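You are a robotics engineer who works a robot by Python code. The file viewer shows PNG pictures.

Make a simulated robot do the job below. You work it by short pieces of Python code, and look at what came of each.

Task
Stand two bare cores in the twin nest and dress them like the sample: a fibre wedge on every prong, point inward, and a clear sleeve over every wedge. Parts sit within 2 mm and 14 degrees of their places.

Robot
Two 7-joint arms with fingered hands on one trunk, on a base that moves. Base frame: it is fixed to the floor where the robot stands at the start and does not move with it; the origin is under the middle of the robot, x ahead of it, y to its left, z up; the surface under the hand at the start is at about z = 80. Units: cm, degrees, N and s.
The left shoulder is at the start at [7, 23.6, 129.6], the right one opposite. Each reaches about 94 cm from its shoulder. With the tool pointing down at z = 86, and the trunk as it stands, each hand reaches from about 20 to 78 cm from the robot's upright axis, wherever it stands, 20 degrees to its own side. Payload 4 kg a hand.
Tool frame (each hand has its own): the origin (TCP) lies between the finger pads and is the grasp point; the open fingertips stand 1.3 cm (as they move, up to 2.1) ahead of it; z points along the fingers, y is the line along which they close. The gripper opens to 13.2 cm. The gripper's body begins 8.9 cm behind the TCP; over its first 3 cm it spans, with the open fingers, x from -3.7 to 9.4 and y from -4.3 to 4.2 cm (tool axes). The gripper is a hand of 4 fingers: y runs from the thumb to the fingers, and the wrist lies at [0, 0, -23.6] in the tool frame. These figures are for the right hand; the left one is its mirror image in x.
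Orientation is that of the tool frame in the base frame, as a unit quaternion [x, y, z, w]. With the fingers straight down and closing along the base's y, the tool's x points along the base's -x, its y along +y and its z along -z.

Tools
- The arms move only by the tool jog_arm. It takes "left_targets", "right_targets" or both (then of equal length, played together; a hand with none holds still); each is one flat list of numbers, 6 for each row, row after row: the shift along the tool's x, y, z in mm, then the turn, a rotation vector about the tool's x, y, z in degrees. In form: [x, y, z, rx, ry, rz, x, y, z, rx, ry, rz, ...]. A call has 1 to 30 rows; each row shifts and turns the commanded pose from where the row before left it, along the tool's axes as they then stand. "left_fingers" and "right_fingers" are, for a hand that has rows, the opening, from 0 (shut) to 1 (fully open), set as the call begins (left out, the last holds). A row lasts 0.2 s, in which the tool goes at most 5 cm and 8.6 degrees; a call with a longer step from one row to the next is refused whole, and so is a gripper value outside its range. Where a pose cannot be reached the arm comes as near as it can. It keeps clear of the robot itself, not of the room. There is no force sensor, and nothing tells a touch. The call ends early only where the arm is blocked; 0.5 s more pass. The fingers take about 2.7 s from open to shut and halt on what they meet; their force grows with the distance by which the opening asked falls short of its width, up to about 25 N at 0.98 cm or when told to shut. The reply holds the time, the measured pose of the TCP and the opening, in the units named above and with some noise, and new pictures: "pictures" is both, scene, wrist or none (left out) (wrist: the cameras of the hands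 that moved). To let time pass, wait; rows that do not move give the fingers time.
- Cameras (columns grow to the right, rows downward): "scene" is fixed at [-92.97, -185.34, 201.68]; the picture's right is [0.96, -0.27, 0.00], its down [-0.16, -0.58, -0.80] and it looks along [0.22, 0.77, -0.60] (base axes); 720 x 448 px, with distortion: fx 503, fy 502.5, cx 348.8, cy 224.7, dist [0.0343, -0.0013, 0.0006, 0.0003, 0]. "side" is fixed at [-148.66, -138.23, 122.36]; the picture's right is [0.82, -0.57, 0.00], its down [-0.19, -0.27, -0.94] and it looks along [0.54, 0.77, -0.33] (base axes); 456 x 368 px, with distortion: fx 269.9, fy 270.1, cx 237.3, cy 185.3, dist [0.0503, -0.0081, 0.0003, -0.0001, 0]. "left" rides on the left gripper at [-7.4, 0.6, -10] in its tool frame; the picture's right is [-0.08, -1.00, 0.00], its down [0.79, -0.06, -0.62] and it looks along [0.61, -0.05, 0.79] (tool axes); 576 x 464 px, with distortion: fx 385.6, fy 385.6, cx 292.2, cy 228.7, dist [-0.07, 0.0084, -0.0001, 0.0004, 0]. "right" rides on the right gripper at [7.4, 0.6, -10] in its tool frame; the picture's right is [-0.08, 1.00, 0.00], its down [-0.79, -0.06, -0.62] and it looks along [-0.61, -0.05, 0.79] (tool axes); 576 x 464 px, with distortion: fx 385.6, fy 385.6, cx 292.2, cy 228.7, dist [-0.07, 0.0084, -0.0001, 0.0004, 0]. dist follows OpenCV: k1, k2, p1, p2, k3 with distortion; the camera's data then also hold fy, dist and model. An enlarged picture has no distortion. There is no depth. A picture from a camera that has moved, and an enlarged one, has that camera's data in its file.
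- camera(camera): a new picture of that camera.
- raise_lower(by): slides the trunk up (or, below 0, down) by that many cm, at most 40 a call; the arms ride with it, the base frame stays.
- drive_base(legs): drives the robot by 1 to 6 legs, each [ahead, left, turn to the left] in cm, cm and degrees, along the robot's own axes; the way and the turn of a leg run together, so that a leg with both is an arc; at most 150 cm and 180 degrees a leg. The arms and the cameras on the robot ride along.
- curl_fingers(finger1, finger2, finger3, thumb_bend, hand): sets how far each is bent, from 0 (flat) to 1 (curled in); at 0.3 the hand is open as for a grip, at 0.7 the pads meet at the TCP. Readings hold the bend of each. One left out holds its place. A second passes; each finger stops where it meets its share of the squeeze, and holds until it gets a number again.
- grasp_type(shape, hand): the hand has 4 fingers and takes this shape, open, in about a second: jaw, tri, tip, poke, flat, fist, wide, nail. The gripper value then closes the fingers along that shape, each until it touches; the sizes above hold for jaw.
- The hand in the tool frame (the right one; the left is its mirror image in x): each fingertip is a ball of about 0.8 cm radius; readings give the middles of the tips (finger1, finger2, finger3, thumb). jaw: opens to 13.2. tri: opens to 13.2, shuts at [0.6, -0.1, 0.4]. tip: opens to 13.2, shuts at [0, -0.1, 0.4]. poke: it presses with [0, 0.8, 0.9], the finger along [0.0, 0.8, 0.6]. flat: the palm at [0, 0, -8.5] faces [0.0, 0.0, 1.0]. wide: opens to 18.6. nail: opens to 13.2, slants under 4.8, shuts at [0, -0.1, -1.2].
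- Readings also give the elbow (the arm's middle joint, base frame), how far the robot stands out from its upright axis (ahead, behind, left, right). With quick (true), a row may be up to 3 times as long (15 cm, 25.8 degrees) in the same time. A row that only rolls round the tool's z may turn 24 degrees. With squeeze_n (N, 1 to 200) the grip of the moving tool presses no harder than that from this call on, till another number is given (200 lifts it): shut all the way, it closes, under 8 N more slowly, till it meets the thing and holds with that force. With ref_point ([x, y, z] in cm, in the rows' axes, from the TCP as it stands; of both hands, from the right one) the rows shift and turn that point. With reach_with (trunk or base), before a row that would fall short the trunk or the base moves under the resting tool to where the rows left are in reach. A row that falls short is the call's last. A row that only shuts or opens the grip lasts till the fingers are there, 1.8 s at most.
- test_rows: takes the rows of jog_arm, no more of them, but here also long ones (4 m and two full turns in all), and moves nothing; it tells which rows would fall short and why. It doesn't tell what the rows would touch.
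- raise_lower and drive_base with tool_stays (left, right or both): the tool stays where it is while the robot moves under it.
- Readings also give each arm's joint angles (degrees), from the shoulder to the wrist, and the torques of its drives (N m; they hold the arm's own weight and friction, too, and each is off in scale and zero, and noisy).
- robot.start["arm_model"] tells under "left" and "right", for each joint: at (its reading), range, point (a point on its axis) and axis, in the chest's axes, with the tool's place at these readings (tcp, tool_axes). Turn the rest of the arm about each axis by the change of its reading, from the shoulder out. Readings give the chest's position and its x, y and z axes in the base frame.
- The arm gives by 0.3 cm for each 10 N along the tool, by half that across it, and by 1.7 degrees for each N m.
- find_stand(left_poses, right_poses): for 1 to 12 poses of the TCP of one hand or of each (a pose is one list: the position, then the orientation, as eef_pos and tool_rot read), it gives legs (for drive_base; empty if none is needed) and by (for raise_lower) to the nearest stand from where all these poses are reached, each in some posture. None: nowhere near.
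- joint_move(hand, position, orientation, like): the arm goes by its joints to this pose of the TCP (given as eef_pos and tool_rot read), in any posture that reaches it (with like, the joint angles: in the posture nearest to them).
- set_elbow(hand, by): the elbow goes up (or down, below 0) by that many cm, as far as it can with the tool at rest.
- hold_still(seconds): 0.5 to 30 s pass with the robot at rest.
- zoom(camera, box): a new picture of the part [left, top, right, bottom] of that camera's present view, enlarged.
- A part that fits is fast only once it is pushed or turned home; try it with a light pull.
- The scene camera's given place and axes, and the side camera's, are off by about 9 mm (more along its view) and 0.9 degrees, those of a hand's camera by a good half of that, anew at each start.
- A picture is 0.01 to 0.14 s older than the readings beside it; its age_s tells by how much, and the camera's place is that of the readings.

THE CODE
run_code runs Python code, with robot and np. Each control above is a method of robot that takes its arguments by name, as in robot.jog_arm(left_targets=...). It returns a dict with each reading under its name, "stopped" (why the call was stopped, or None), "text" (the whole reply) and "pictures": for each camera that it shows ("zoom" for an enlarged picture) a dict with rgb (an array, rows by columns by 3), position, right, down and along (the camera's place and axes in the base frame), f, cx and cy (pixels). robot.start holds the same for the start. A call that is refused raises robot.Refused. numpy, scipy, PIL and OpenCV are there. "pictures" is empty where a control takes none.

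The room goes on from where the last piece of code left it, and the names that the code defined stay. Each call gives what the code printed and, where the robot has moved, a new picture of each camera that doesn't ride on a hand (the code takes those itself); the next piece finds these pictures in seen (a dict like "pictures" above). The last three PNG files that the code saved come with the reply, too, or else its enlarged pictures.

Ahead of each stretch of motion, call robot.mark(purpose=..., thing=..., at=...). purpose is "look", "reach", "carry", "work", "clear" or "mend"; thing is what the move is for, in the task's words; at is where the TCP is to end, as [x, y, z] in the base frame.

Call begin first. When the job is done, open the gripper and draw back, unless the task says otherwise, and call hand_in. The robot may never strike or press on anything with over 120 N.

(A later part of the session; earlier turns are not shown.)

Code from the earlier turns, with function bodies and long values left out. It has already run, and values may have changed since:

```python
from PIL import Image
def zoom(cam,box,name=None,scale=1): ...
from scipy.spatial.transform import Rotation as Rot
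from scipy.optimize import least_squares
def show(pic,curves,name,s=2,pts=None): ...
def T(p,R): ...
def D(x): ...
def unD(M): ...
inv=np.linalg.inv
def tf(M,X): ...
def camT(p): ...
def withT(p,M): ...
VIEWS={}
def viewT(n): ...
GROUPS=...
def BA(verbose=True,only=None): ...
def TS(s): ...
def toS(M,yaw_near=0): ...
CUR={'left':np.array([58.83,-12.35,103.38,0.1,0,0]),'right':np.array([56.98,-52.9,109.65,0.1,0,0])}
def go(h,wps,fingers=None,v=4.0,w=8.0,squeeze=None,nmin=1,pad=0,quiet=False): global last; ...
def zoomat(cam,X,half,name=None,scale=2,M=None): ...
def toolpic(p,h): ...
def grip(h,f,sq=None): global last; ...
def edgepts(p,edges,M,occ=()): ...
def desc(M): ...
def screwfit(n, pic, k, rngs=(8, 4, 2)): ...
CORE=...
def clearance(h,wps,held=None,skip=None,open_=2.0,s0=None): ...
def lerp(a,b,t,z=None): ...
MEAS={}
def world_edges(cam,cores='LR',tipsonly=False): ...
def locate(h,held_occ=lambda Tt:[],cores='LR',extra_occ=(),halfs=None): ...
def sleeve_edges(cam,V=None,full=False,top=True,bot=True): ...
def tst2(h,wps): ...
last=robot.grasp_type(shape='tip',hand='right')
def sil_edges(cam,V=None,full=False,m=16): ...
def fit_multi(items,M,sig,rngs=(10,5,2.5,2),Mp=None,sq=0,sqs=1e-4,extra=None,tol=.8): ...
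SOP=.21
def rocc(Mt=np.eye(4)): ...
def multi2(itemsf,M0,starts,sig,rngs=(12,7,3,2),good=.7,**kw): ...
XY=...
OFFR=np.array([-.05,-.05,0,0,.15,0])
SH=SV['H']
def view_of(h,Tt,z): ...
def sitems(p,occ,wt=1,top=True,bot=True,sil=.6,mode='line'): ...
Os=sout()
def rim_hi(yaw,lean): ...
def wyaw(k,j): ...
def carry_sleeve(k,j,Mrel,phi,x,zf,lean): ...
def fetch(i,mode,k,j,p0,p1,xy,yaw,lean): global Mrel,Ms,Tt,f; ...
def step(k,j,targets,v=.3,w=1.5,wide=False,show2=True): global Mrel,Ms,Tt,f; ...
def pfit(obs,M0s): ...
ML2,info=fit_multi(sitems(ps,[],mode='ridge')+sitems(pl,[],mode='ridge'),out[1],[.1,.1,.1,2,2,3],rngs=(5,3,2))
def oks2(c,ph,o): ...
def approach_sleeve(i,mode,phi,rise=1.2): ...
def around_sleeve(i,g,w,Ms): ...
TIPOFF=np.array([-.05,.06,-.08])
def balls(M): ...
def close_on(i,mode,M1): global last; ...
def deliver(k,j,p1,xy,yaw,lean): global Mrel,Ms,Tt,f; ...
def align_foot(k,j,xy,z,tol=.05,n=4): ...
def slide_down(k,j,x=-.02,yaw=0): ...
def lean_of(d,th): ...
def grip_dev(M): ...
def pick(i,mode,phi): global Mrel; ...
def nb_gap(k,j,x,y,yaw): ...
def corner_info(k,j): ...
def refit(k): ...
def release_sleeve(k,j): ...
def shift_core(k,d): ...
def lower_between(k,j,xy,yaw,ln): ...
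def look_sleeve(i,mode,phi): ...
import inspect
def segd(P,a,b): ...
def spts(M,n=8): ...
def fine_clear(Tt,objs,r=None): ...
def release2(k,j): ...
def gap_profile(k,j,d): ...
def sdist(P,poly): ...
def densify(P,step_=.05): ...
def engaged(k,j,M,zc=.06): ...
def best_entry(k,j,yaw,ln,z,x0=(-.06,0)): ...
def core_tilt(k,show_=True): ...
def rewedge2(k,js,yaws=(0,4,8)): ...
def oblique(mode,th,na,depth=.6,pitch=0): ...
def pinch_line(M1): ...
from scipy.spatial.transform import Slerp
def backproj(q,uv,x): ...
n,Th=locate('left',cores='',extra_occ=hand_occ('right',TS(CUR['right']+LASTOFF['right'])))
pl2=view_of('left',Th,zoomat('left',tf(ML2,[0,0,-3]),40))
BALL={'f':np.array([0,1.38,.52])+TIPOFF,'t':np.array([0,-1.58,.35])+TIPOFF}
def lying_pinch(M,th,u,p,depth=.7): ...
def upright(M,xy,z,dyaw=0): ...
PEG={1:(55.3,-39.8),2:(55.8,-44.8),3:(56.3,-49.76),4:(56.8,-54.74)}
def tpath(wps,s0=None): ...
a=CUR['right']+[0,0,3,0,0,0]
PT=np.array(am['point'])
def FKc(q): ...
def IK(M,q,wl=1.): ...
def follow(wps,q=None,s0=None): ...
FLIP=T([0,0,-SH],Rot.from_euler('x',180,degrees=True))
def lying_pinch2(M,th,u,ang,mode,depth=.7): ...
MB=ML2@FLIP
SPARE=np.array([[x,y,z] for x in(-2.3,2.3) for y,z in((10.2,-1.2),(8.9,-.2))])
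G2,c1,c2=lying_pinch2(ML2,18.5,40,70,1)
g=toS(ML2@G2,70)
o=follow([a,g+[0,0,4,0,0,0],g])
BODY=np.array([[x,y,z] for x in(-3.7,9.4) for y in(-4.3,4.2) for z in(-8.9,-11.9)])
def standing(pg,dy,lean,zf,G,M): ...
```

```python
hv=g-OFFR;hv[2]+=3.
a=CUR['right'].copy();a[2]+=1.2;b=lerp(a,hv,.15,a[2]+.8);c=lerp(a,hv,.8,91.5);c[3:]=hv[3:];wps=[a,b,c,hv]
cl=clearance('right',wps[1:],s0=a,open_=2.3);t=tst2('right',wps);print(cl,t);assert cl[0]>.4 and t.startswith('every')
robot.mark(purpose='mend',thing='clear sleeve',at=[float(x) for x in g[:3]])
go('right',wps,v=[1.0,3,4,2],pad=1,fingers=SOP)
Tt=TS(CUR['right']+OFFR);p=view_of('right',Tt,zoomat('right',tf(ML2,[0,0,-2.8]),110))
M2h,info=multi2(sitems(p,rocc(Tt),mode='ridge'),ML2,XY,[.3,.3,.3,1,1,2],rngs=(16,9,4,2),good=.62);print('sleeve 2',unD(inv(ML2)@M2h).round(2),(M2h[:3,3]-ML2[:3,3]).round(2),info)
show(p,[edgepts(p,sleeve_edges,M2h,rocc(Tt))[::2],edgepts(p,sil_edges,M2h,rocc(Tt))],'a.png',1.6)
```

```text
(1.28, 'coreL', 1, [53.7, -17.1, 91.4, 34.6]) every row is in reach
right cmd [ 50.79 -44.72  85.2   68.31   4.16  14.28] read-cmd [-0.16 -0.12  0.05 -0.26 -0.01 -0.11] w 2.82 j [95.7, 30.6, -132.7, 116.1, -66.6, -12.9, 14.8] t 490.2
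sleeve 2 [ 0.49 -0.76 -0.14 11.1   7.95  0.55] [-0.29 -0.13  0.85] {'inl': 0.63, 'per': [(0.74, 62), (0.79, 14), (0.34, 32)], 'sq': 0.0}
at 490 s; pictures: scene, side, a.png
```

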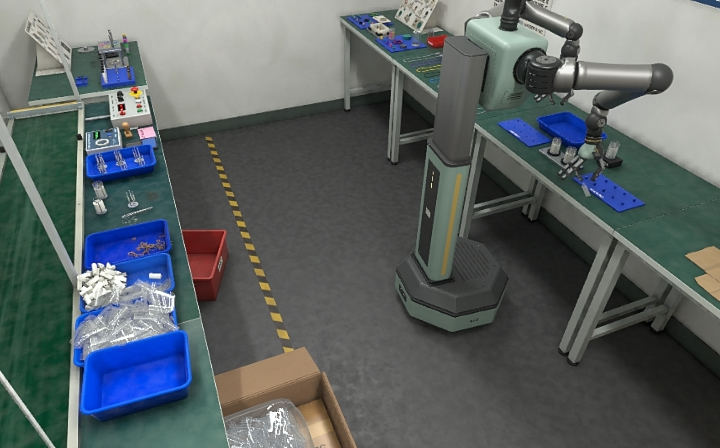

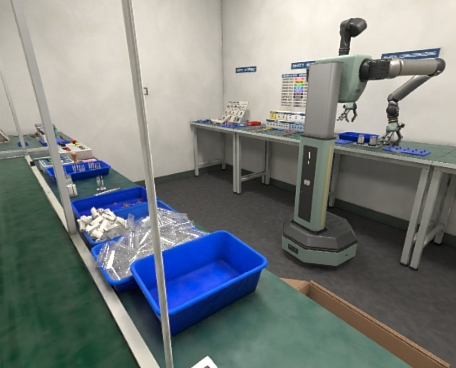

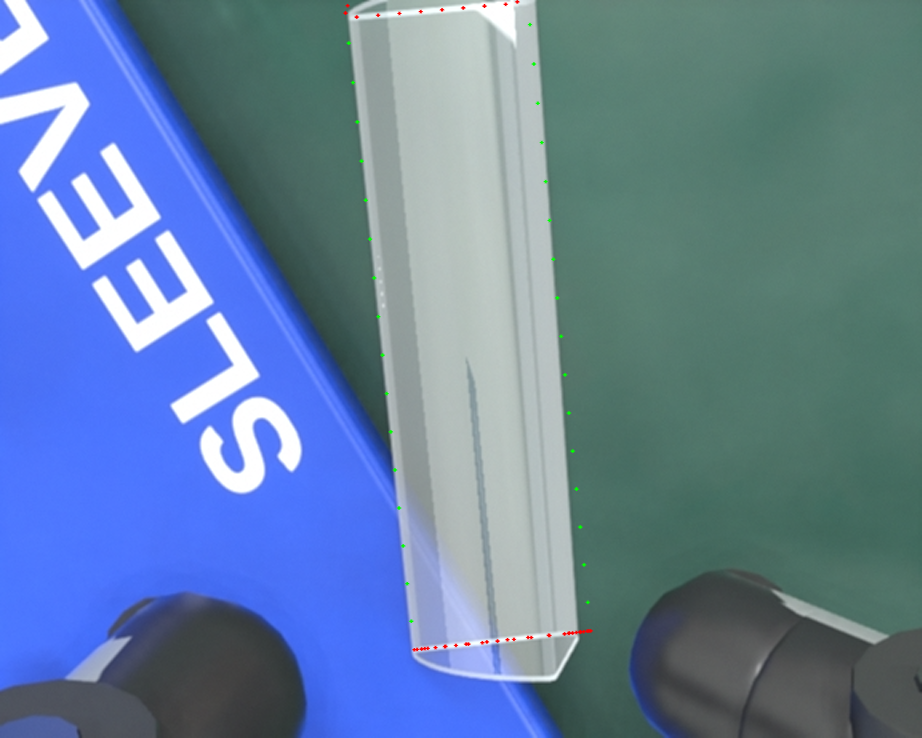

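```python
best=None
for d in [(x,y,0) for x in(-.2,0,.2) for y in(-.2,0,.2)]:
    M_,info=fit_multi(sitems(p,rocc(Tt),mode='ridge',sil=1),T(d,np.eye(3))@ML2,[.1,.1,.1,.05,.05,.1],rngs=(8,5,3,2))
    if best is None or info['inl']>best[1]['inl']: best=M_,info
M2h,info=best;print(unD(inv(ML2)@M2h).round(2),(M2h[:3,3]-ML2[:3,3]).round(2),info)
M2h,info=fit_multi(sitems(p,rocc(Tt),mode='ridge',sil=1),M2h,[.08,.08,.08,.5,.5,1],rngs=(4,3,2));print(unD(inv(ML2)@M2h).round(2),(M2h[:3,3]-ML2[:3,3]).round(2),info)
n,Th=locate('left',cores='');pl2=view_of('left',Th,zoomat('left',tf(ML2,[0,0,0]),48))
Fb=tf(Tt,np.array(last['right_fingertips'])[[1,3]]+TIPOFF)
Image.fromarray(np.hstack([show(p,[edgepts(p,sleeve_edges,M2h,rocc(Tt))[::2],edgepts(p,sil_edges,M2h,rocc(Tt))],None,1.4)[:640],show(pl2,[edgepts(pl2,sleeve_edges,ML2,[])[::2],Fb],None,1.4)[:640]])).save('a.png')
```

```text
[-0.12  0.05  0.27  0.05 -0.09 -0.03] [ 0.05  0.28 -0.1 ] {'inl': 0.84, 'per': [(0.9, 62), (0.83, 18), (0.72, 32)], 'sq': 0.0}
[-0.14  0.05  0.27  0.01 -0.34  0.24] [ 0.05  0.29 -0.11] {'inl': 0.93, 'per': [(0.92, 62), (0.83, 18), (1.0, 32)], 'sq': -0.0}
Traceback (most recent call last):
  File "code275", line 7, in <module>
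    n,Th=locate('left',cores='');pl2=view_of('left',Th,zoomat('left',tf(ML2,[0,0,0]),48))
         ~~~~~~^^^^^^^^^^^^^^^^^
  File "code56", line 20, in locate
    for X,r in [(CORE[k][:3,3]+[0,0,-3],4.2) for k in'LR']+[(PT[k],1.5) for k in('s1','s2','s3','s4')]:
                                                             ~~^^^
IndexError: only integers, slices (`:`), ellipsis (`...`), numpy.newaxis (`None`) and integer or boolean arrays are valid indices
at 490 s; pictures: none, as the robot has not moved
```

```python
import linecache,re,types
APT=PT.copy()
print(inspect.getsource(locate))
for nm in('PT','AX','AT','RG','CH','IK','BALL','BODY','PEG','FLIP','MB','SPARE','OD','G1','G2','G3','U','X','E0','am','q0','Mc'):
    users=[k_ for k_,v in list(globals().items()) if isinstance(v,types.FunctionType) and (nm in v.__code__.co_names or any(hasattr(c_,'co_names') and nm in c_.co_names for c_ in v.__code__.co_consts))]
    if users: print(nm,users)
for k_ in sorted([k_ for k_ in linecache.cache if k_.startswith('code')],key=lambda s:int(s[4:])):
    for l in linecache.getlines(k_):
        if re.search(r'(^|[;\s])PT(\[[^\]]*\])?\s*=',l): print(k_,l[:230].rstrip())
```

```text
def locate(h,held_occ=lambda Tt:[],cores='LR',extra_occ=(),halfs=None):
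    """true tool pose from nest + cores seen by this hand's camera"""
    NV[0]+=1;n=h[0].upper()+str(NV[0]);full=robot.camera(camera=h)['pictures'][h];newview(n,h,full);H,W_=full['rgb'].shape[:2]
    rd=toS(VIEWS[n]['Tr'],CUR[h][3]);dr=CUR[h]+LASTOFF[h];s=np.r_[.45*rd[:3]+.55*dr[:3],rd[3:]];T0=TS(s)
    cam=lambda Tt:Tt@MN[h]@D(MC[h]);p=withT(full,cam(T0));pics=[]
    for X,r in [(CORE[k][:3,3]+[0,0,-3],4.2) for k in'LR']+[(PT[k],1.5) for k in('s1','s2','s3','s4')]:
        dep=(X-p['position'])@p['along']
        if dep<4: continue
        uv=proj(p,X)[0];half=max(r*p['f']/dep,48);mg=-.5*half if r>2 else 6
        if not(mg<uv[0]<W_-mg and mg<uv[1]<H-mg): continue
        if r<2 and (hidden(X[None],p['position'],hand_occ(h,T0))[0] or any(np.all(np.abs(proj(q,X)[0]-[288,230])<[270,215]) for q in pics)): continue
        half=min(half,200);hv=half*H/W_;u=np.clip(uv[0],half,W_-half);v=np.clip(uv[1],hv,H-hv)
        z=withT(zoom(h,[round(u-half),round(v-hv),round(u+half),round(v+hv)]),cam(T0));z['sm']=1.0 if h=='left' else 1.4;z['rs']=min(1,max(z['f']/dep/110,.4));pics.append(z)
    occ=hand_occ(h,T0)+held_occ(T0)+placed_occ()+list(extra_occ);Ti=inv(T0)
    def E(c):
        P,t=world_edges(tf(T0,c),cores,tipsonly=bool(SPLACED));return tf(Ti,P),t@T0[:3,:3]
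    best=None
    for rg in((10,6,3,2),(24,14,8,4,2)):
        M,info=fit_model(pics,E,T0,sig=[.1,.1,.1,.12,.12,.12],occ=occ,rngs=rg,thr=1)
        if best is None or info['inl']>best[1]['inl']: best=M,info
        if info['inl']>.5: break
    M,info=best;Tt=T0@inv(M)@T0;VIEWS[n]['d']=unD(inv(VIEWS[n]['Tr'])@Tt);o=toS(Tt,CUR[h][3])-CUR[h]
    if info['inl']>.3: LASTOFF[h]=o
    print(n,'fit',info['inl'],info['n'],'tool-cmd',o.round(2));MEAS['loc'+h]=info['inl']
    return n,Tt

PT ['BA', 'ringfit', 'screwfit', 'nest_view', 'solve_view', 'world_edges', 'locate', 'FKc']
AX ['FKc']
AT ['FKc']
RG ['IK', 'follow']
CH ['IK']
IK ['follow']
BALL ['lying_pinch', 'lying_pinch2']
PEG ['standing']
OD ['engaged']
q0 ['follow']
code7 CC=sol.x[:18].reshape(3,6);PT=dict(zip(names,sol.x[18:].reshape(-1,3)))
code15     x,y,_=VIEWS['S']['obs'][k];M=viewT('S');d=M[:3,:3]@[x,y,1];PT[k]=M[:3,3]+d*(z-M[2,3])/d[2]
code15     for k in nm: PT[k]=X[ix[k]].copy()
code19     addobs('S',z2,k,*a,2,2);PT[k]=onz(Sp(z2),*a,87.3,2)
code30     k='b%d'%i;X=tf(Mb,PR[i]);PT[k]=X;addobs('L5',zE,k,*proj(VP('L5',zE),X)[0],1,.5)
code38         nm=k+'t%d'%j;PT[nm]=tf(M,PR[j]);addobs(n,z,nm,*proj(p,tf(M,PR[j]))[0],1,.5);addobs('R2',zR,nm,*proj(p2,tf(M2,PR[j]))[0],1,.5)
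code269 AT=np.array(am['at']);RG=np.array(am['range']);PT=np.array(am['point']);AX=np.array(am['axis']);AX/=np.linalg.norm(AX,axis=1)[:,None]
at 490 s; pictures: none, as the robot has not moved
```

```python
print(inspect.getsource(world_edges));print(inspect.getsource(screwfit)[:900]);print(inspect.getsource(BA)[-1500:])
import gc
cands=[o_ for o_ in gc.get_objects() if isinstance(o_,dict) and 's1' in o_ and 's4' in o_]
print(len(cands),[(list(c_.keys())[:8],c_['s1']) for c_ in cands][:12])
```

```text
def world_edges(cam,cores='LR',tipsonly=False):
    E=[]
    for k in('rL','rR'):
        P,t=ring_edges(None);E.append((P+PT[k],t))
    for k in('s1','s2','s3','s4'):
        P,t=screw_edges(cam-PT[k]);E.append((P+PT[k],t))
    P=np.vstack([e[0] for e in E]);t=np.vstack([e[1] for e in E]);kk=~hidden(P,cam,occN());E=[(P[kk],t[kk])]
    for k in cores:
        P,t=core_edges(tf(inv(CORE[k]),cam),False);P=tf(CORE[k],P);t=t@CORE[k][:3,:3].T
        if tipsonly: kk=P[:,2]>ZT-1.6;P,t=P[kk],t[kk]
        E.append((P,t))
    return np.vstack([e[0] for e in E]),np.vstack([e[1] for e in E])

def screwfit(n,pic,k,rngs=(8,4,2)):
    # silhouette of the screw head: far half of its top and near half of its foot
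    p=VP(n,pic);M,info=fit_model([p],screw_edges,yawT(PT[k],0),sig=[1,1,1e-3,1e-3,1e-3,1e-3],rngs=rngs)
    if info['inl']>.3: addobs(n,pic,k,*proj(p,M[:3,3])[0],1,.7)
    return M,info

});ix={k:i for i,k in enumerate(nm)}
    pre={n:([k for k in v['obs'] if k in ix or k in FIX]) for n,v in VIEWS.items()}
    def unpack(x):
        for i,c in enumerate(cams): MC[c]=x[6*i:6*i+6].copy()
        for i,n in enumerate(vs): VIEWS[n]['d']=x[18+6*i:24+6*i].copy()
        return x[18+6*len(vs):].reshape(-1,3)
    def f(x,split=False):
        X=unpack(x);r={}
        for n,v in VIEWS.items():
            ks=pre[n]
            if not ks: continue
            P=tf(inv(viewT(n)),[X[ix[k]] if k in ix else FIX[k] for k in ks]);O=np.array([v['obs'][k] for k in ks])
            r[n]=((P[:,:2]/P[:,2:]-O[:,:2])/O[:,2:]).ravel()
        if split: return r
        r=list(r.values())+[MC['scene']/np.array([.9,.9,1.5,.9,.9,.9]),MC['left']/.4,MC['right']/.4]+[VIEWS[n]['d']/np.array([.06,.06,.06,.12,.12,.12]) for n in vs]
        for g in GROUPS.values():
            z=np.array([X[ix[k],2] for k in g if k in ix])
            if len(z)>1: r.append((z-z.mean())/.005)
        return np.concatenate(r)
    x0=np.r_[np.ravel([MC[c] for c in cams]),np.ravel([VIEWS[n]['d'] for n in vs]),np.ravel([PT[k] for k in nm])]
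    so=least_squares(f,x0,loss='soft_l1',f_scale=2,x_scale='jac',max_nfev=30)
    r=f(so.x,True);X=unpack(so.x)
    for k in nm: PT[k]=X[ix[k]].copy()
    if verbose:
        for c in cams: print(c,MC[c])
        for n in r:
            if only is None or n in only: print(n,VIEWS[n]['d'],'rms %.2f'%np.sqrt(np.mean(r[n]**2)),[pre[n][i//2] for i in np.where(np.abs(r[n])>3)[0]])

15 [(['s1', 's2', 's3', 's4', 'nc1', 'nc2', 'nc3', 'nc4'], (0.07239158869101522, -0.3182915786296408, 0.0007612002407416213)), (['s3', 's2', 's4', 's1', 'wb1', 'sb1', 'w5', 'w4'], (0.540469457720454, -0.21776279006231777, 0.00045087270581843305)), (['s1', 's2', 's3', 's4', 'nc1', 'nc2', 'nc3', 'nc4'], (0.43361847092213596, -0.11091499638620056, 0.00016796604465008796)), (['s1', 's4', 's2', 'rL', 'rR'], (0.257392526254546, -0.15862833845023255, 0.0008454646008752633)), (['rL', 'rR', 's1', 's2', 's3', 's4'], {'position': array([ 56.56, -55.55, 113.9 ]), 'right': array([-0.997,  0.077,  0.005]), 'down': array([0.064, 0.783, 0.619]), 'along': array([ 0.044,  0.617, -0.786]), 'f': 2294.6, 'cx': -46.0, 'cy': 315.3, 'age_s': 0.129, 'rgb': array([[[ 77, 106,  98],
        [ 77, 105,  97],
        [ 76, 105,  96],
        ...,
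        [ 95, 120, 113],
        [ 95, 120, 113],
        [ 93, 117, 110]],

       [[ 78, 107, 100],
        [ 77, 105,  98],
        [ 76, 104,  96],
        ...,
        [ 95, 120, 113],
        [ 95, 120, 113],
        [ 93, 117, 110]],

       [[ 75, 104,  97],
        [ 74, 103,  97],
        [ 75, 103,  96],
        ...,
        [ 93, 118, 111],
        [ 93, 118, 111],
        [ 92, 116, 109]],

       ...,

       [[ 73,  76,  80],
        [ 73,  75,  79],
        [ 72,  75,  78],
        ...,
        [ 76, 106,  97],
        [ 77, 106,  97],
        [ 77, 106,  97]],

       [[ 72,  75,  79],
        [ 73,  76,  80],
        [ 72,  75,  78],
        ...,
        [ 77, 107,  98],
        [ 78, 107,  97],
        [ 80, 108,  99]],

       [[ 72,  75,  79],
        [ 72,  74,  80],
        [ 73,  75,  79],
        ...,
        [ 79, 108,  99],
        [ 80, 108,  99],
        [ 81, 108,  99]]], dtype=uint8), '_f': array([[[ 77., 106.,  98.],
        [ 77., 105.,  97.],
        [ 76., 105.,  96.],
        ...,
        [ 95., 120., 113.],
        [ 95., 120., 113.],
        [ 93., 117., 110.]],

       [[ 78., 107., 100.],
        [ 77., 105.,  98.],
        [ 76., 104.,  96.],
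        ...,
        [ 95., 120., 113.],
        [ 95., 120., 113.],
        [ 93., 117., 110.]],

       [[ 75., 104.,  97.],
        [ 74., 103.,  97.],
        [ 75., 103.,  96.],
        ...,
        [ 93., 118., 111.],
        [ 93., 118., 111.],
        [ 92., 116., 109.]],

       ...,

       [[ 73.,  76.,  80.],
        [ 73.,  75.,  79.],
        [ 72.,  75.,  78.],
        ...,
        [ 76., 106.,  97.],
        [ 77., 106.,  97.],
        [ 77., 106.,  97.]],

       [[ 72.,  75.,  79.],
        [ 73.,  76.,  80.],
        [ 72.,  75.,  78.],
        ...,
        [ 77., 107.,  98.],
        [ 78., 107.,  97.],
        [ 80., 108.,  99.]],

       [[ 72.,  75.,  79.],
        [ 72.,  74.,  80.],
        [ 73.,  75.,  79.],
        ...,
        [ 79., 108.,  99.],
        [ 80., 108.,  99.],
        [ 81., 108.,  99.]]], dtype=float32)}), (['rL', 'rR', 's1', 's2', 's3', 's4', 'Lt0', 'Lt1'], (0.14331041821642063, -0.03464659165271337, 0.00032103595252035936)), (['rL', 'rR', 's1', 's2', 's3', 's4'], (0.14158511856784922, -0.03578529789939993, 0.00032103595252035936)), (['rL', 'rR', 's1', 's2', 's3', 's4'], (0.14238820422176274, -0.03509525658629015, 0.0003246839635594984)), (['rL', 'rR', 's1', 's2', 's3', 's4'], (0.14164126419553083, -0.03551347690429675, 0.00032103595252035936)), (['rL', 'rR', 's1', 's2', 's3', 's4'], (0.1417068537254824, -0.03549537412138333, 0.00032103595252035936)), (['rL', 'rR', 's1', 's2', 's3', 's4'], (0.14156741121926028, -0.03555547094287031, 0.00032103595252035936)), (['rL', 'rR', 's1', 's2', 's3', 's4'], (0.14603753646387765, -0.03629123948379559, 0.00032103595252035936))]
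at 490 s; pictures: none, as the robot has not moved
```

```python
exec(inspect.getsource(FKc).replace('PT[','APT['))
obs={}
for n_,v in VIEWS.items():
    for k_,o_ in v['obs'].items(): obs.setdefault(k_,[]).append((viewT(n_),o_))
PT={}
for k_,L_ in obs.items():
    if len(L_)<2: continue
    A_=np.zeros((3,3));b_=np.zeros(3)
    for M_,o_ in L_:
        d=M_[:3,:3]@[o_[0],o_[1],1];d/=np.linalg.norm(d);Q=np.eye(3)-np.outer(d,d);A_+=Q;b_+=Q@M_[:3,3]
    X0=np.linalg.lstsq(A_,b_,rcond=None)[0]
    def r(X_): return np.concatenate([(lambda P:(P[:2]/P[2]-o_[:2])/o_[2])(tf(inv(M_),X_)) for M_,o_ in L_])
    PT[k_]=least_squares(r,X0,loss='soft_l1',f_scale=2).x
print({k_:(PT[k_].round(2).tolist(),len(obs[k_])) for k_ in('rL','rR','s1','s2','s3','s4')},[CORE[k_][:3,3].round(2) for k_ in 'LR'])
for g_ in GROUPS.values():
    ks=[k_ for k_ in g_ if k_ in PT]
    if 's1' in ks or 'rL' in ks:
        zm=np.mean([PT[k_][2] for k_ in ks])
        for k_ in ks:
            L_=obs[k_];r=lambda X_:np.concatenate([(lambda P:(P[:2]/P[2]-o_[:2])/o_[2])(tf(inv(M_),np.r_[X_,zm])) for M_,o_ in L_]);PT[k_]=np.r_[least_squares(r,PT[k_][:2],loss='soft_l1',f_scale=2).x,zm]
n,Th=locate('left',cores='');pl2=view_of('left',Th,zoomat('left',tf(ML2,[0,0,0]),48))
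Fb=tf(Tt,np.array(last['right_fingertips'])[[1,3]]+TIPOFF)
Image.fromarray(np.hstack([show(p,[edgepts(p,sleeve_edges,M2h,rocc(Tt))[::2],edgepts(p,sil_edges,M2h,rocc(Tt))],None,1.4)[:640],show(pl2,[edgepts(pl2,sleeve_edges,ML2,[])[::2],Fb],None,1.4)[:640]])).save('a.png')
```

```text
{'rL': ([54.36, -17.91, 82.31], 31), 'rR': ([55.24, -26.85, 82.32], 27), 's1': ([52.59, -31.51, 81.58], 15), 's2': ([50.85, -13.86, 81.6], 24), 's3': ([57.02, -13.24, 81.58], 21), 's4': ([58.77, -30.92, 81.58], 27)} [array([ 54.4 , -17.9 ,  88.19]), array([ 55.27, -26.78,  88.19])]
L180 fit 0.72 267 tool-cmd [-0.15  0.09 -0.05  0.11 -0.18 -0.04]
at 490 s; pictures: a.png
```

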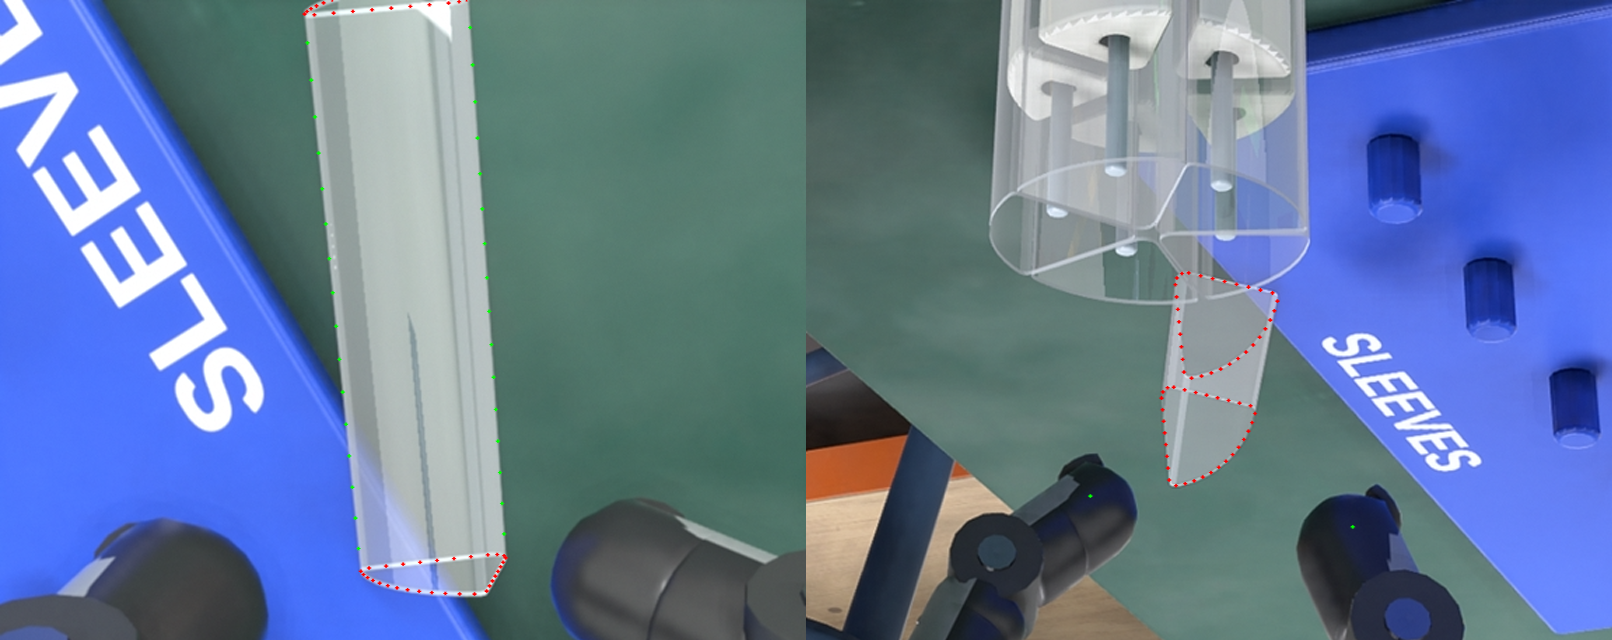

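```python
G2,c1,c2=lying_pinch2(ML2,17.5,39,70,1);print(c1.round(2),c2.round(2))
w=toS(TS(CUR['right'])@inv(Tt)@M2h@G2,CUR['right'][3]);print(w.round(2))
go('right',[w+[0,0,.6,0,0,0],w],v=[1.,.4],pad=1)
def hand_fit2(M0,sig=(.1,.1,.1,.5,.5,1),starts=None,name='b.png',good=.7):
    z=zoom('right',[170,0,410,270]);q=toolpic(z,'right');q['sm']=1.2;best=None
    for d in starts or [(0,0,0,0,0,0)]+[(x,y,0,0,0,0) for x in(-.2,0,.2) for y in(-.2,0,.2) if x or y]:
        d=np.array(d,float);pv=T([0,0,-.7],np.eye(3));M_,info=fit_multi(sitems(q,rocc(),mode='ridge',sil=1),T(d[:3],np.eye(3))@M0@pv@D(np.r_[0,0,0,d[3:]])@inv(pv),sig,rngs=(9,5,3,2))
        if best is None or info['inl']>best[1]['inl']: best=M_,info
        if info['inl']>good: break
    M_,info=best;MEAS['q']=q
    if name: show(q,[edgepts(q,sleeve_edges,M_,rocc())[::2],edgepts(q,sil_edges,M_,rocc())],name,1.4)
    return M_,info
M1,info=hand_fit2(inv(G2));print(unD(G2@M1).round(2),info);pinch_line(M1);pinch_line(inv(G2))
Tt=ML2@inv(M1);Fb=tf(Tt,np.array(last['right_fingertips'])+TIPOFF);print(Fb.round(2))
pl2=view_of('left',Th,zoomat('left',tf(ML2,[0,0,0]),48));show(pl2,[edgepts(pl2,sleeve_edges,ML2,[])[::2],Fb],'a.png',1.6)
```

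```text
[ 52.14 -45.34  82.08] [ 49.42 -44.33  81.65]
[ 50.82 -44.43  82.11  68.38   4.96  14.49]
right cmd [ 50.82 -44.43  82.11  68.38   4.96  14.49] read-cmd [ 0.02 -0.05 -0.03 -0.01  0.02 -0.14] w 2.82 j [89.7, 30.1, -130.6, 112.0, -67.0, -16.9, 12.8] t 491.8
[-0.02 -0.09 -0.16 -0.33  0.09 -0.02] {'inl': 0.92, 'per': [(0.95, 62), (0.87, 62), (0.94, 32)], 'sq': -0.0}
  line 219.6  offset at point -0.68 (dev -47.9) at arc centre -0.92 (dev -20.0) depth [-0.55 -0.54] mid [ 0.28 -0.02]
  line 219.6  offset at point -0.74 (dev -53.6) at arc centre -0.98 (dev -21.3) depth [-0.7  -0.71] mid [ 0.26 -0.11]
[[ 40.61 -42.76  82.91]
 [ 48.82 -43.87  81.6 ]
 [ 42.12 -38.46  82.  ]
 [ 53.09 -45.51  82.01]]
at 492 s; pictures: scene, side, b.png, a.png
```

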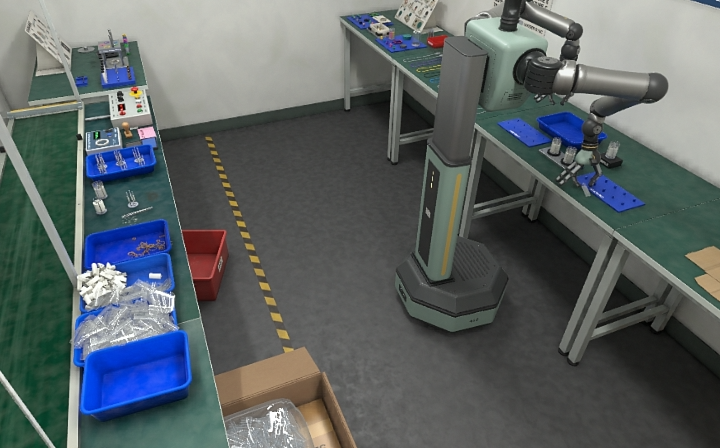

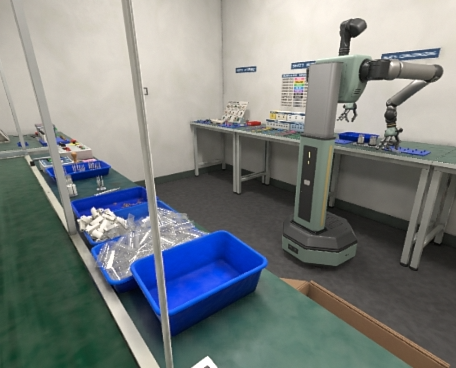

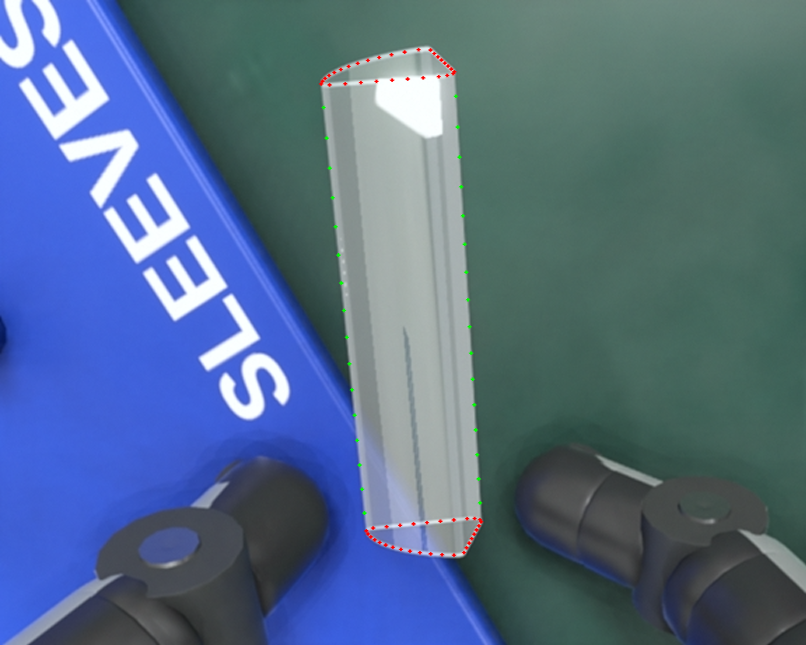

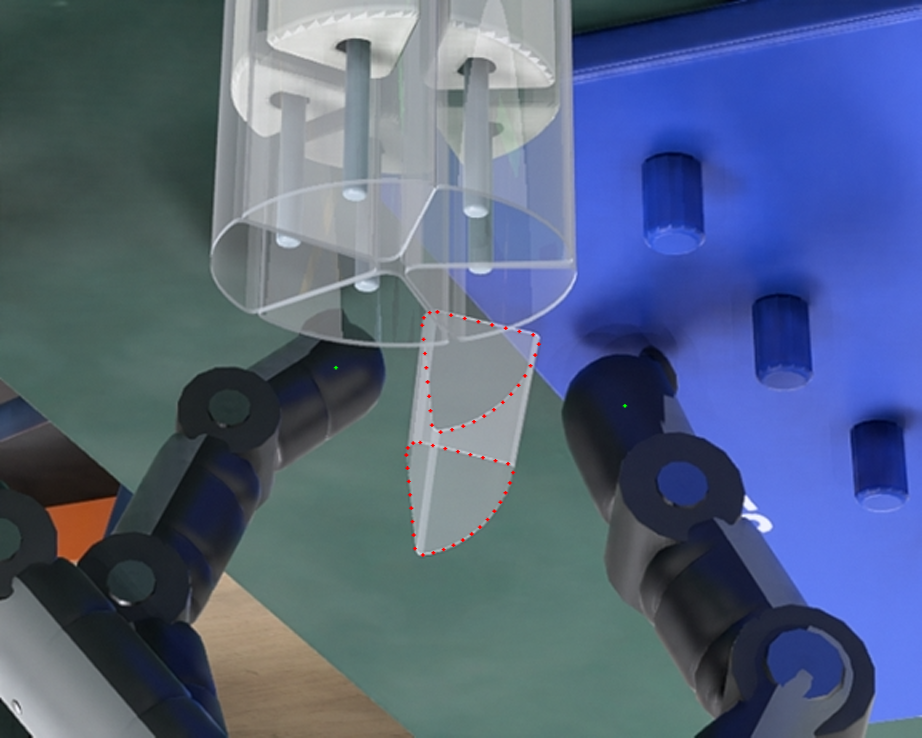

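```python
grip('right',0,2.5);print(last['right_fingertips'])
M2,info=hand_fit2(M1,(.2,.2,.2,3,3,6),good=.75);print(unD(inv(M1)@M2).round(2),info);b_=balls(M2);print(b_.round(2))
def odevs(M):
    b=balls(M);A,B=(b[0],b[1]) if b[0,0]<b[1,0] else (b[1],b[0]);u=np.degrees(np.arctan2(B[1]-A[1],B[0]-A[0]));th=np.degrees(np.arctan2(B[1],B[0]+1.15))
    return 'line %.1f arc at %.1f devs arc %.1f flat %.1f, along flat %.2f, depth %.2f %.2f'%(u,th,u-th,54-u,(A[:2]-[-.77,0])@[.809,-.588],-A[2],-B[2])
print(odevs(M2))
pl2=view_of('left',Th,zoomat('left',tf(ML2,[0,0,0]),48));show(pl2,[edgepts(pl2,sleeve_edges,Tt@M2,[])[::2]],'a.png',1.6)
```

```text
right width 0.98 tips [0.06, 1.13, 0.52] [0.02, -1.57, 0.4] None t 493.3
[[2.22, 9.89, -0.9], [0.06, 1.13, 0.52], [-2.35, 9.57, -0.75], [0.02, -1.57, 0.4]]
[ 0.09  0.16 -0.01 -1.27  0.92  1.38] {'inl': 0.92, 'per': [(1.0, 31), (0.89, 62), (0.92, 26)], 'sq': -0.0}
[[-0.76 -0.91 -0.57]
 [ 1.36  0.77 -0.5 ]]
line 38.3 arc at 17.1 devs arc 21.3 flat 15.7, along flat 0.54, depth 0.57 0.50
at 493 s; pictures: scene, side, b.png, a.png
```

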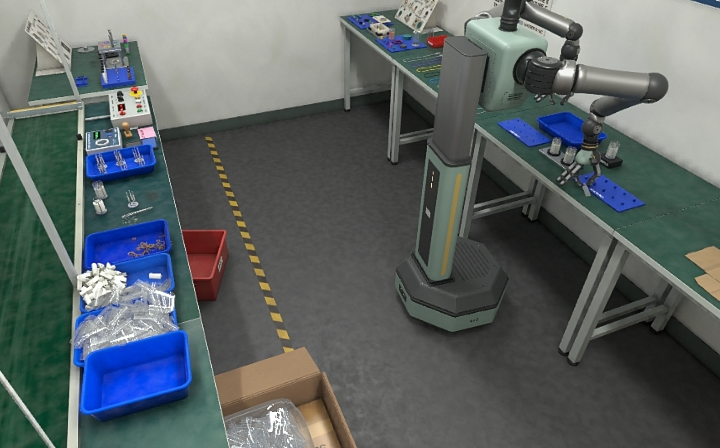

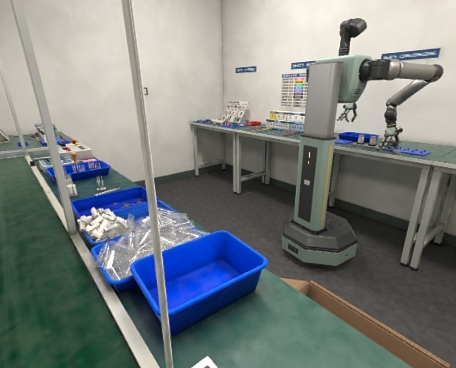

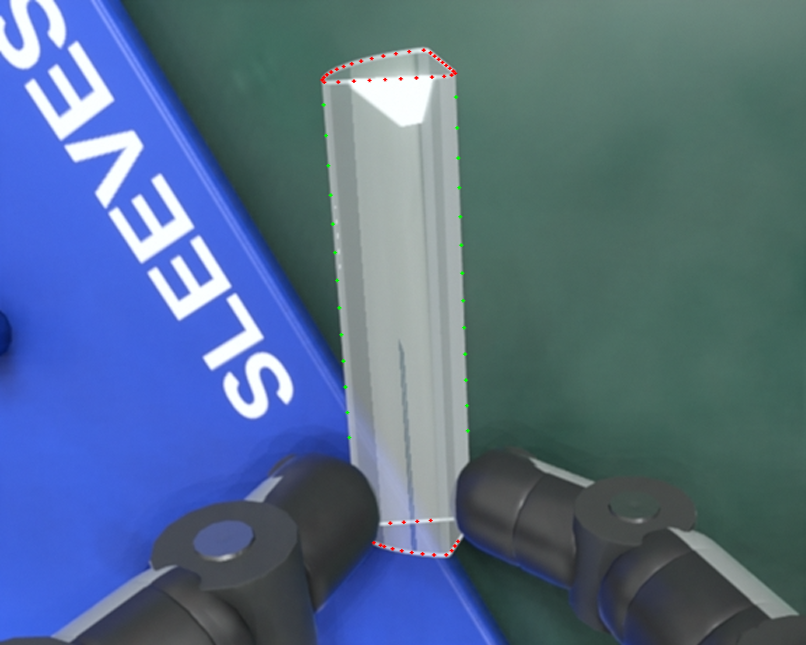

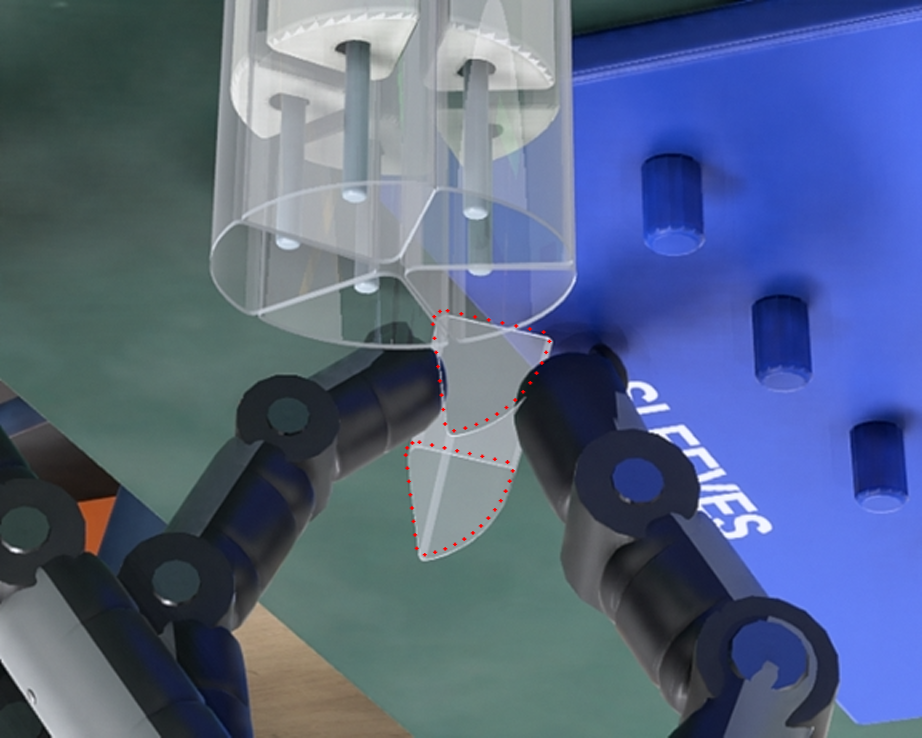

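```python
PEGS=PEG
def swing_to(Tt,Mr,X,n=4):
    M0=Tt@Mr;sl=Slerp([0,1],Rot.from_matrix([M0[:3,:3],X[:3,:3]]));f0=tf(M0,[0,0,-SH]);f1=tf(X,[0,0,-SH]);ws=[]
    for a_ in np.arange(1,n+1)/n:
        fo=f0+(f1-f0)*a_;fo[2]=f0[2]+(f1[2]-f0[2])*min(1,a_*1.6)+.5*np.sin(np.pi*a_);Mx=T(fo,sl(a_))@T([0,0,SH],np.eye(3))
        ws.append(toS(TS(CUR['right'])@inv(Tt)@Mx@inv(Mr),CUR['right'][3]))
        print('  low',tf(Mx,np.c_[Os,np.full(len(Os),-SH)])[:,2].min().round(2),fo.round(1),'body',tf(Mx@inv(Mr),BODY)[:,2].min().round(1))
    return ws
robot.mark(purpose='mend',thing='clear sleeve',at=[56.5,-49.6,87.1])
w=CUR['right'].copy();w[2]+=.9;go('right',[w],v=.6,pad=0);Tt=T([0,0,.9],np.eye(3))@Tt
M3,info=hand_fit2(M2,(.2,.2,.2,3,3,6),good=.7);print(unD(inv(M2)@M3).round(2),info['inl'],odevs(M3),last['right_grip_width'])
sl_=unD(inv(M2)@M3);held=info['inl']>.55 and np.abs(sl_[:3]).max()<.3 and last['right_grip_width']>.7
if held:
    X=standing(3,0,7,82.8,inv(M3),Tt@M3);ws=swing_to(Tt,M3,X);t=tst2('right',ws);print(ws[-1].round(1),t);assert t.startswith('every')
    Tprev,Cprev=Tt,TS(CUR['right']);go('right',ws,v=2,w=7.5,pad=1);Tt=Tprev@inv(Cprev)@TS(CUR['right'])
    M4,info=hand_fit2(M3,(.2,.2,.2,3,3,6),name='a.png',good=.7);print(unD(inv(M3)@M4).round(2),info['inl'],odevs(M4),last['right_grip_width'])
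```

```text
right cmd [ 50.82 -44.43  83.01  68.38   4.96  14.49] read-cmd [ 0.01 -0.03  0.   -0.01 -0.01 -0.3 ] w 0.98 j [90.7, 30.5, -130.1, 113.2, -67.9, -16.3, 13.5] t 494.2
[ 0.01 -0.01  0.01  0.55  0.09 -0.2 ] 0.89 line 38.5 arc at 17.4 devs arc 21.2 flat 15.5, along flat 0.53, depth 0.57 0.51 0.98
  low 81.91 [ 50.7 -50.1  82.6] body 93.3
  low 82.58 [ 52.5 -50.   83.1] body 91.7
  low 82.82 [ 54.4 -49.9  83.2] body 88.6
  low 82.71 [ 56.3 -49.8  82.8] body 84.5
[ 56.4 -49.4  88.8  63.9   0.1 -62.6] every row is in reach
right cmd [ 56.38 -49.42  88.81  63.95   0.09 -62.65] read-cmd [-0.15 -0.15  0.1   0.19 -0.1  -0.23] w 0.97 j [73.7, 80.9, -126.2, 101.1, 7.3, 34.2, -38.1] t 497.2
[ 0.05 -0.06  0.02  0.03 -0.2   0.05] 0.84 line 38.5 arc at 18.9 devs arc 19.6 flat 15.5, along flat 0.46, depth 0.59 0.54 0.97
at 497 s; pictures: scene, side, b.png, a.png
```

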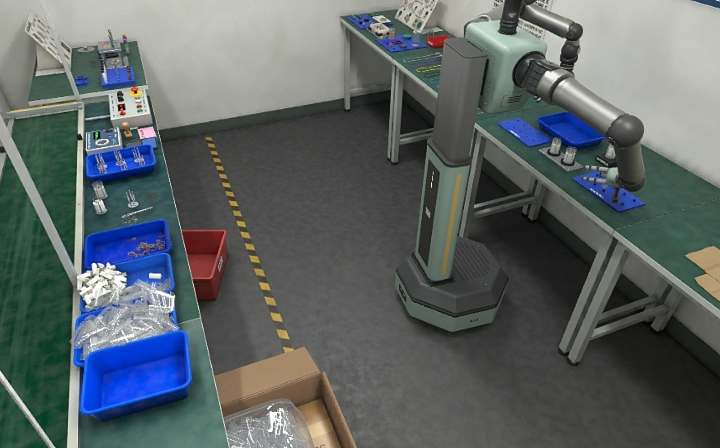

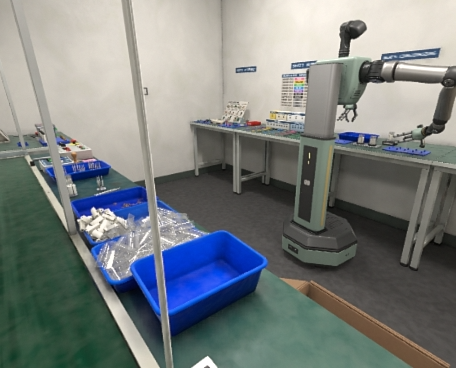

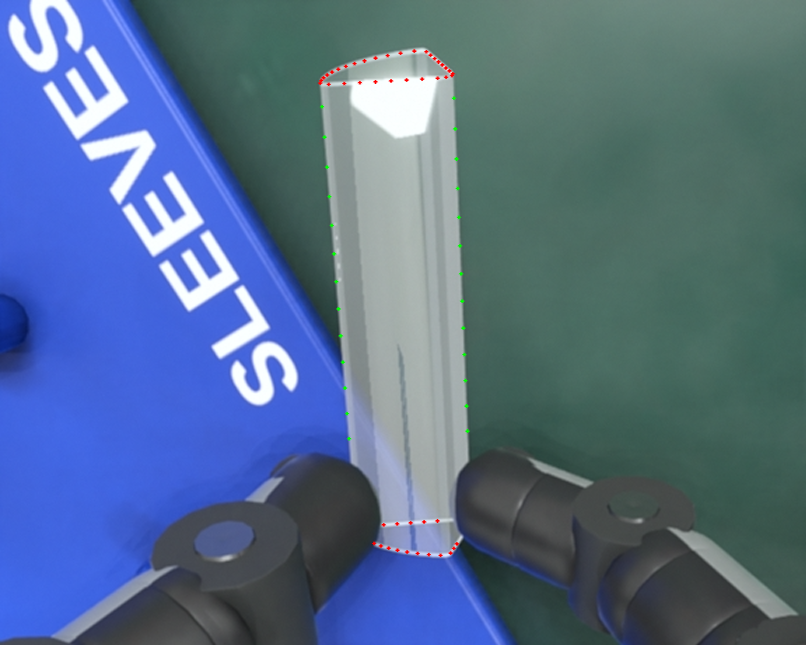

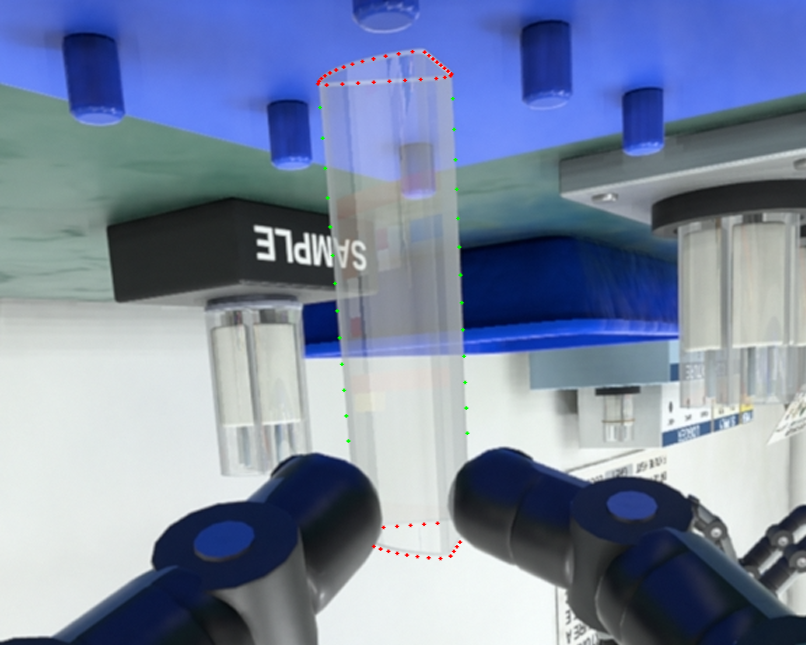

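```python
q=MEAS['q'];Ms=Tt@M4;ftw=tf(Ms,[0,0,-SH]);print(ftw.round(2))
pl3=view_of('left',Th,zoomat('left',ftw+[0,0,.8],48));pl3['sm']=1.0
def peg_edges(cam,r=.42,h=1.2):
    d=np.array([cam[0],cam[1]]);d=d/np.linalg.norm(d);n_=np.array([-d[1],d[0]]);P=[];t=[]
    for sg in(-1,1):
        for z in np.linspace(-h+.1,-.2,8): P.append([*(sg*n_*r),z]);t.append([0,0,1])
    for a_ in np.radians(np.arange(-70,71,10)):
        u=d*np.cos(a_)+n_*np.sin(a_);P.append([*(u*r),-h]);t.append([-u[1],u[0],0])
    return np.array(P),np.array(t,float)
Mp=T([*PEG[3],82.23],np.eye(3))
show(pl3,[edgepts(pl3,sleeve_edges,Ms,[])[::2],edgepts(pl3,peg_edges,Mp,[]),edgepts(pl3,peg_edges,T([*PEG[2],82.23],np.eye(3)),[])],'a.png',1.8)
qw=withT(q,Tt@camT(q));show(qw,[edgepts(qw,sleeve_edges,Ms,[])[::2]]+[edgepts(qw,peg_edges,T([*PEG[i],82.23],np.eye(3)),[]) for i in(1,2,3)],'b.png',1.8)
```

```text
[ 56.28 -49.85  82.83]
at 497 s; pictures: a.png, b.png
```

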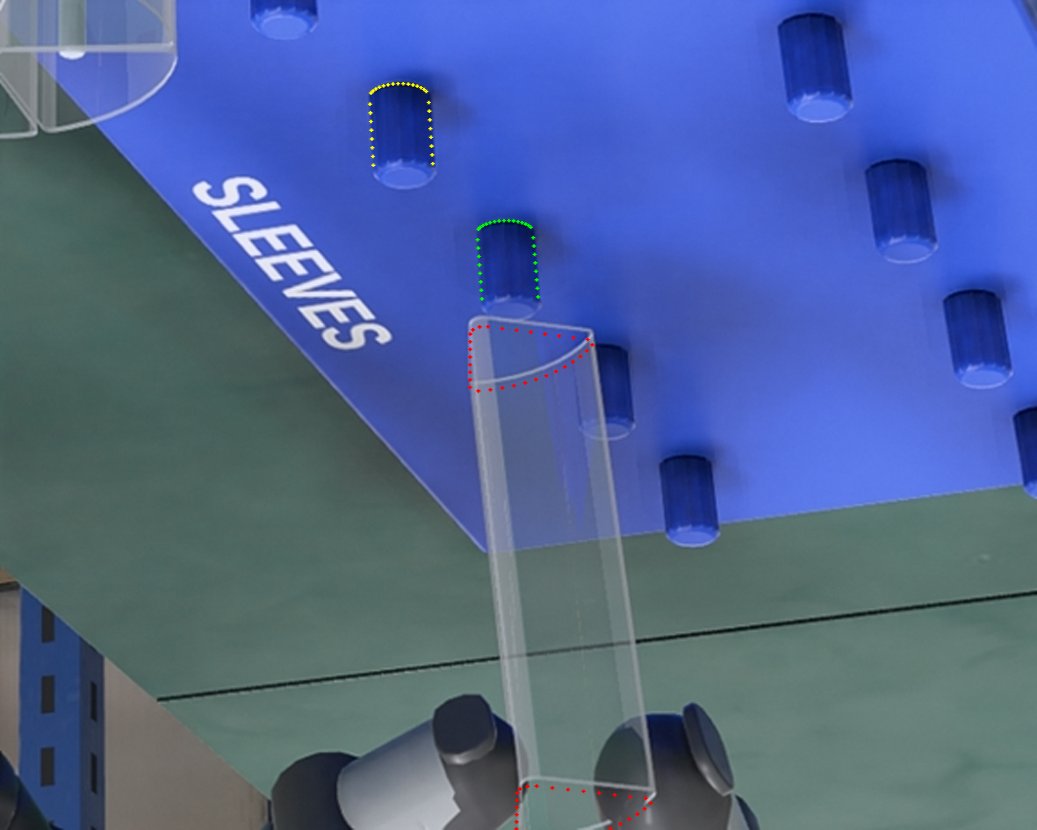

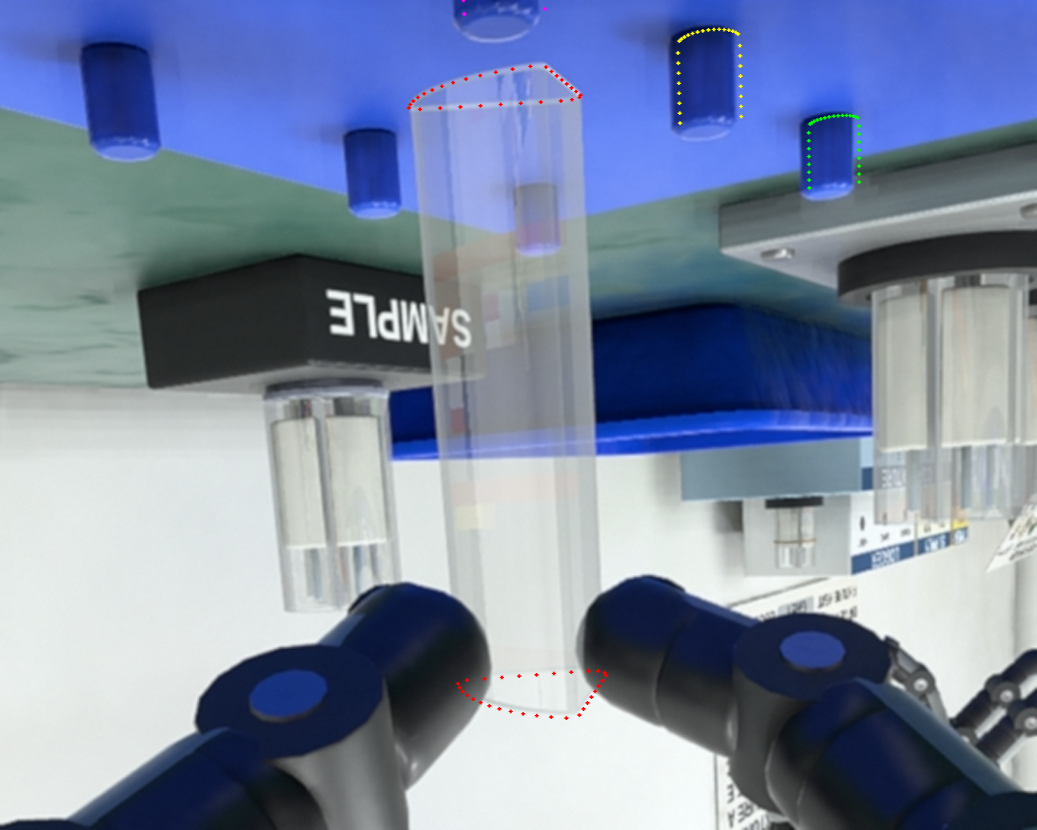

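```python
Tt=T([-.08,.17,-.04],np.eye(3))@Tt;Ms=Tt@M4
X=standing(3,0,5,81.2,inv(M4),Ms);X[:2,3]+=-.11*X[:2,0]+[0,-.04];X[2,3]+=81.09-tf(X,np.c_[Os,np.full(len(Os),-SH)])[:,2].min()
cm=lambda Mx:toS(TS(CUR['right'])@inv(Tt)@Mx@inv(M4),CUR['right'][3])
ws=[cm(T([0,0,1.35],np.eye(3))@X),cm(X)];print(ws[-1].round(2),tf(X@inv(M4),BODY)[:,2].min(),tst2('right',ws))
Tprev,Cprev=Tt,TS(CUR['right']);go('right',ws,v=.4,w=2,pad=1);Tt=Tprev@inv(Cprev)@TS(CUR['right'])
M5,info=hand_fit2(M4,(.2,.2,.2,3,3,6),name='b.png',good=.7);print(unD(inv(M4)@M5).round(2),info['inl'],odevs(M5))
pl3=view_of('left',Th,zoomat('left',tf(X,[0,0,-3.3]),56));show(pl3,[edgepts(pl3,sleeve_edges,Tt@M5,[])[::2]],'a.png',1.6)
```

```text
[ 56.34 -49.65  87.17  63.82  -0.12 -64.76] 82.41280163261027 every row is in reach
right cmd [ 56.34 -49.65  87.17  63.82  -0.12 -64.76] read-cmd [ 0.03 -0.22 -0.21  0.13 -0.04 -0.08] w 0.97 j [68.8, 77.9, -126.1, 97.0, 14.4, 36.4, -36.1] t 498.6
[ 0.   -0.    0.    0.08  0.02  0.02] 0.72 line 38.5 arc at 19.0 devs arc 19.5 flat 15.5, along flat 0.45, depth 0.59 0.54
at 499 s; pictures: scene, side, b.png, a.png
```

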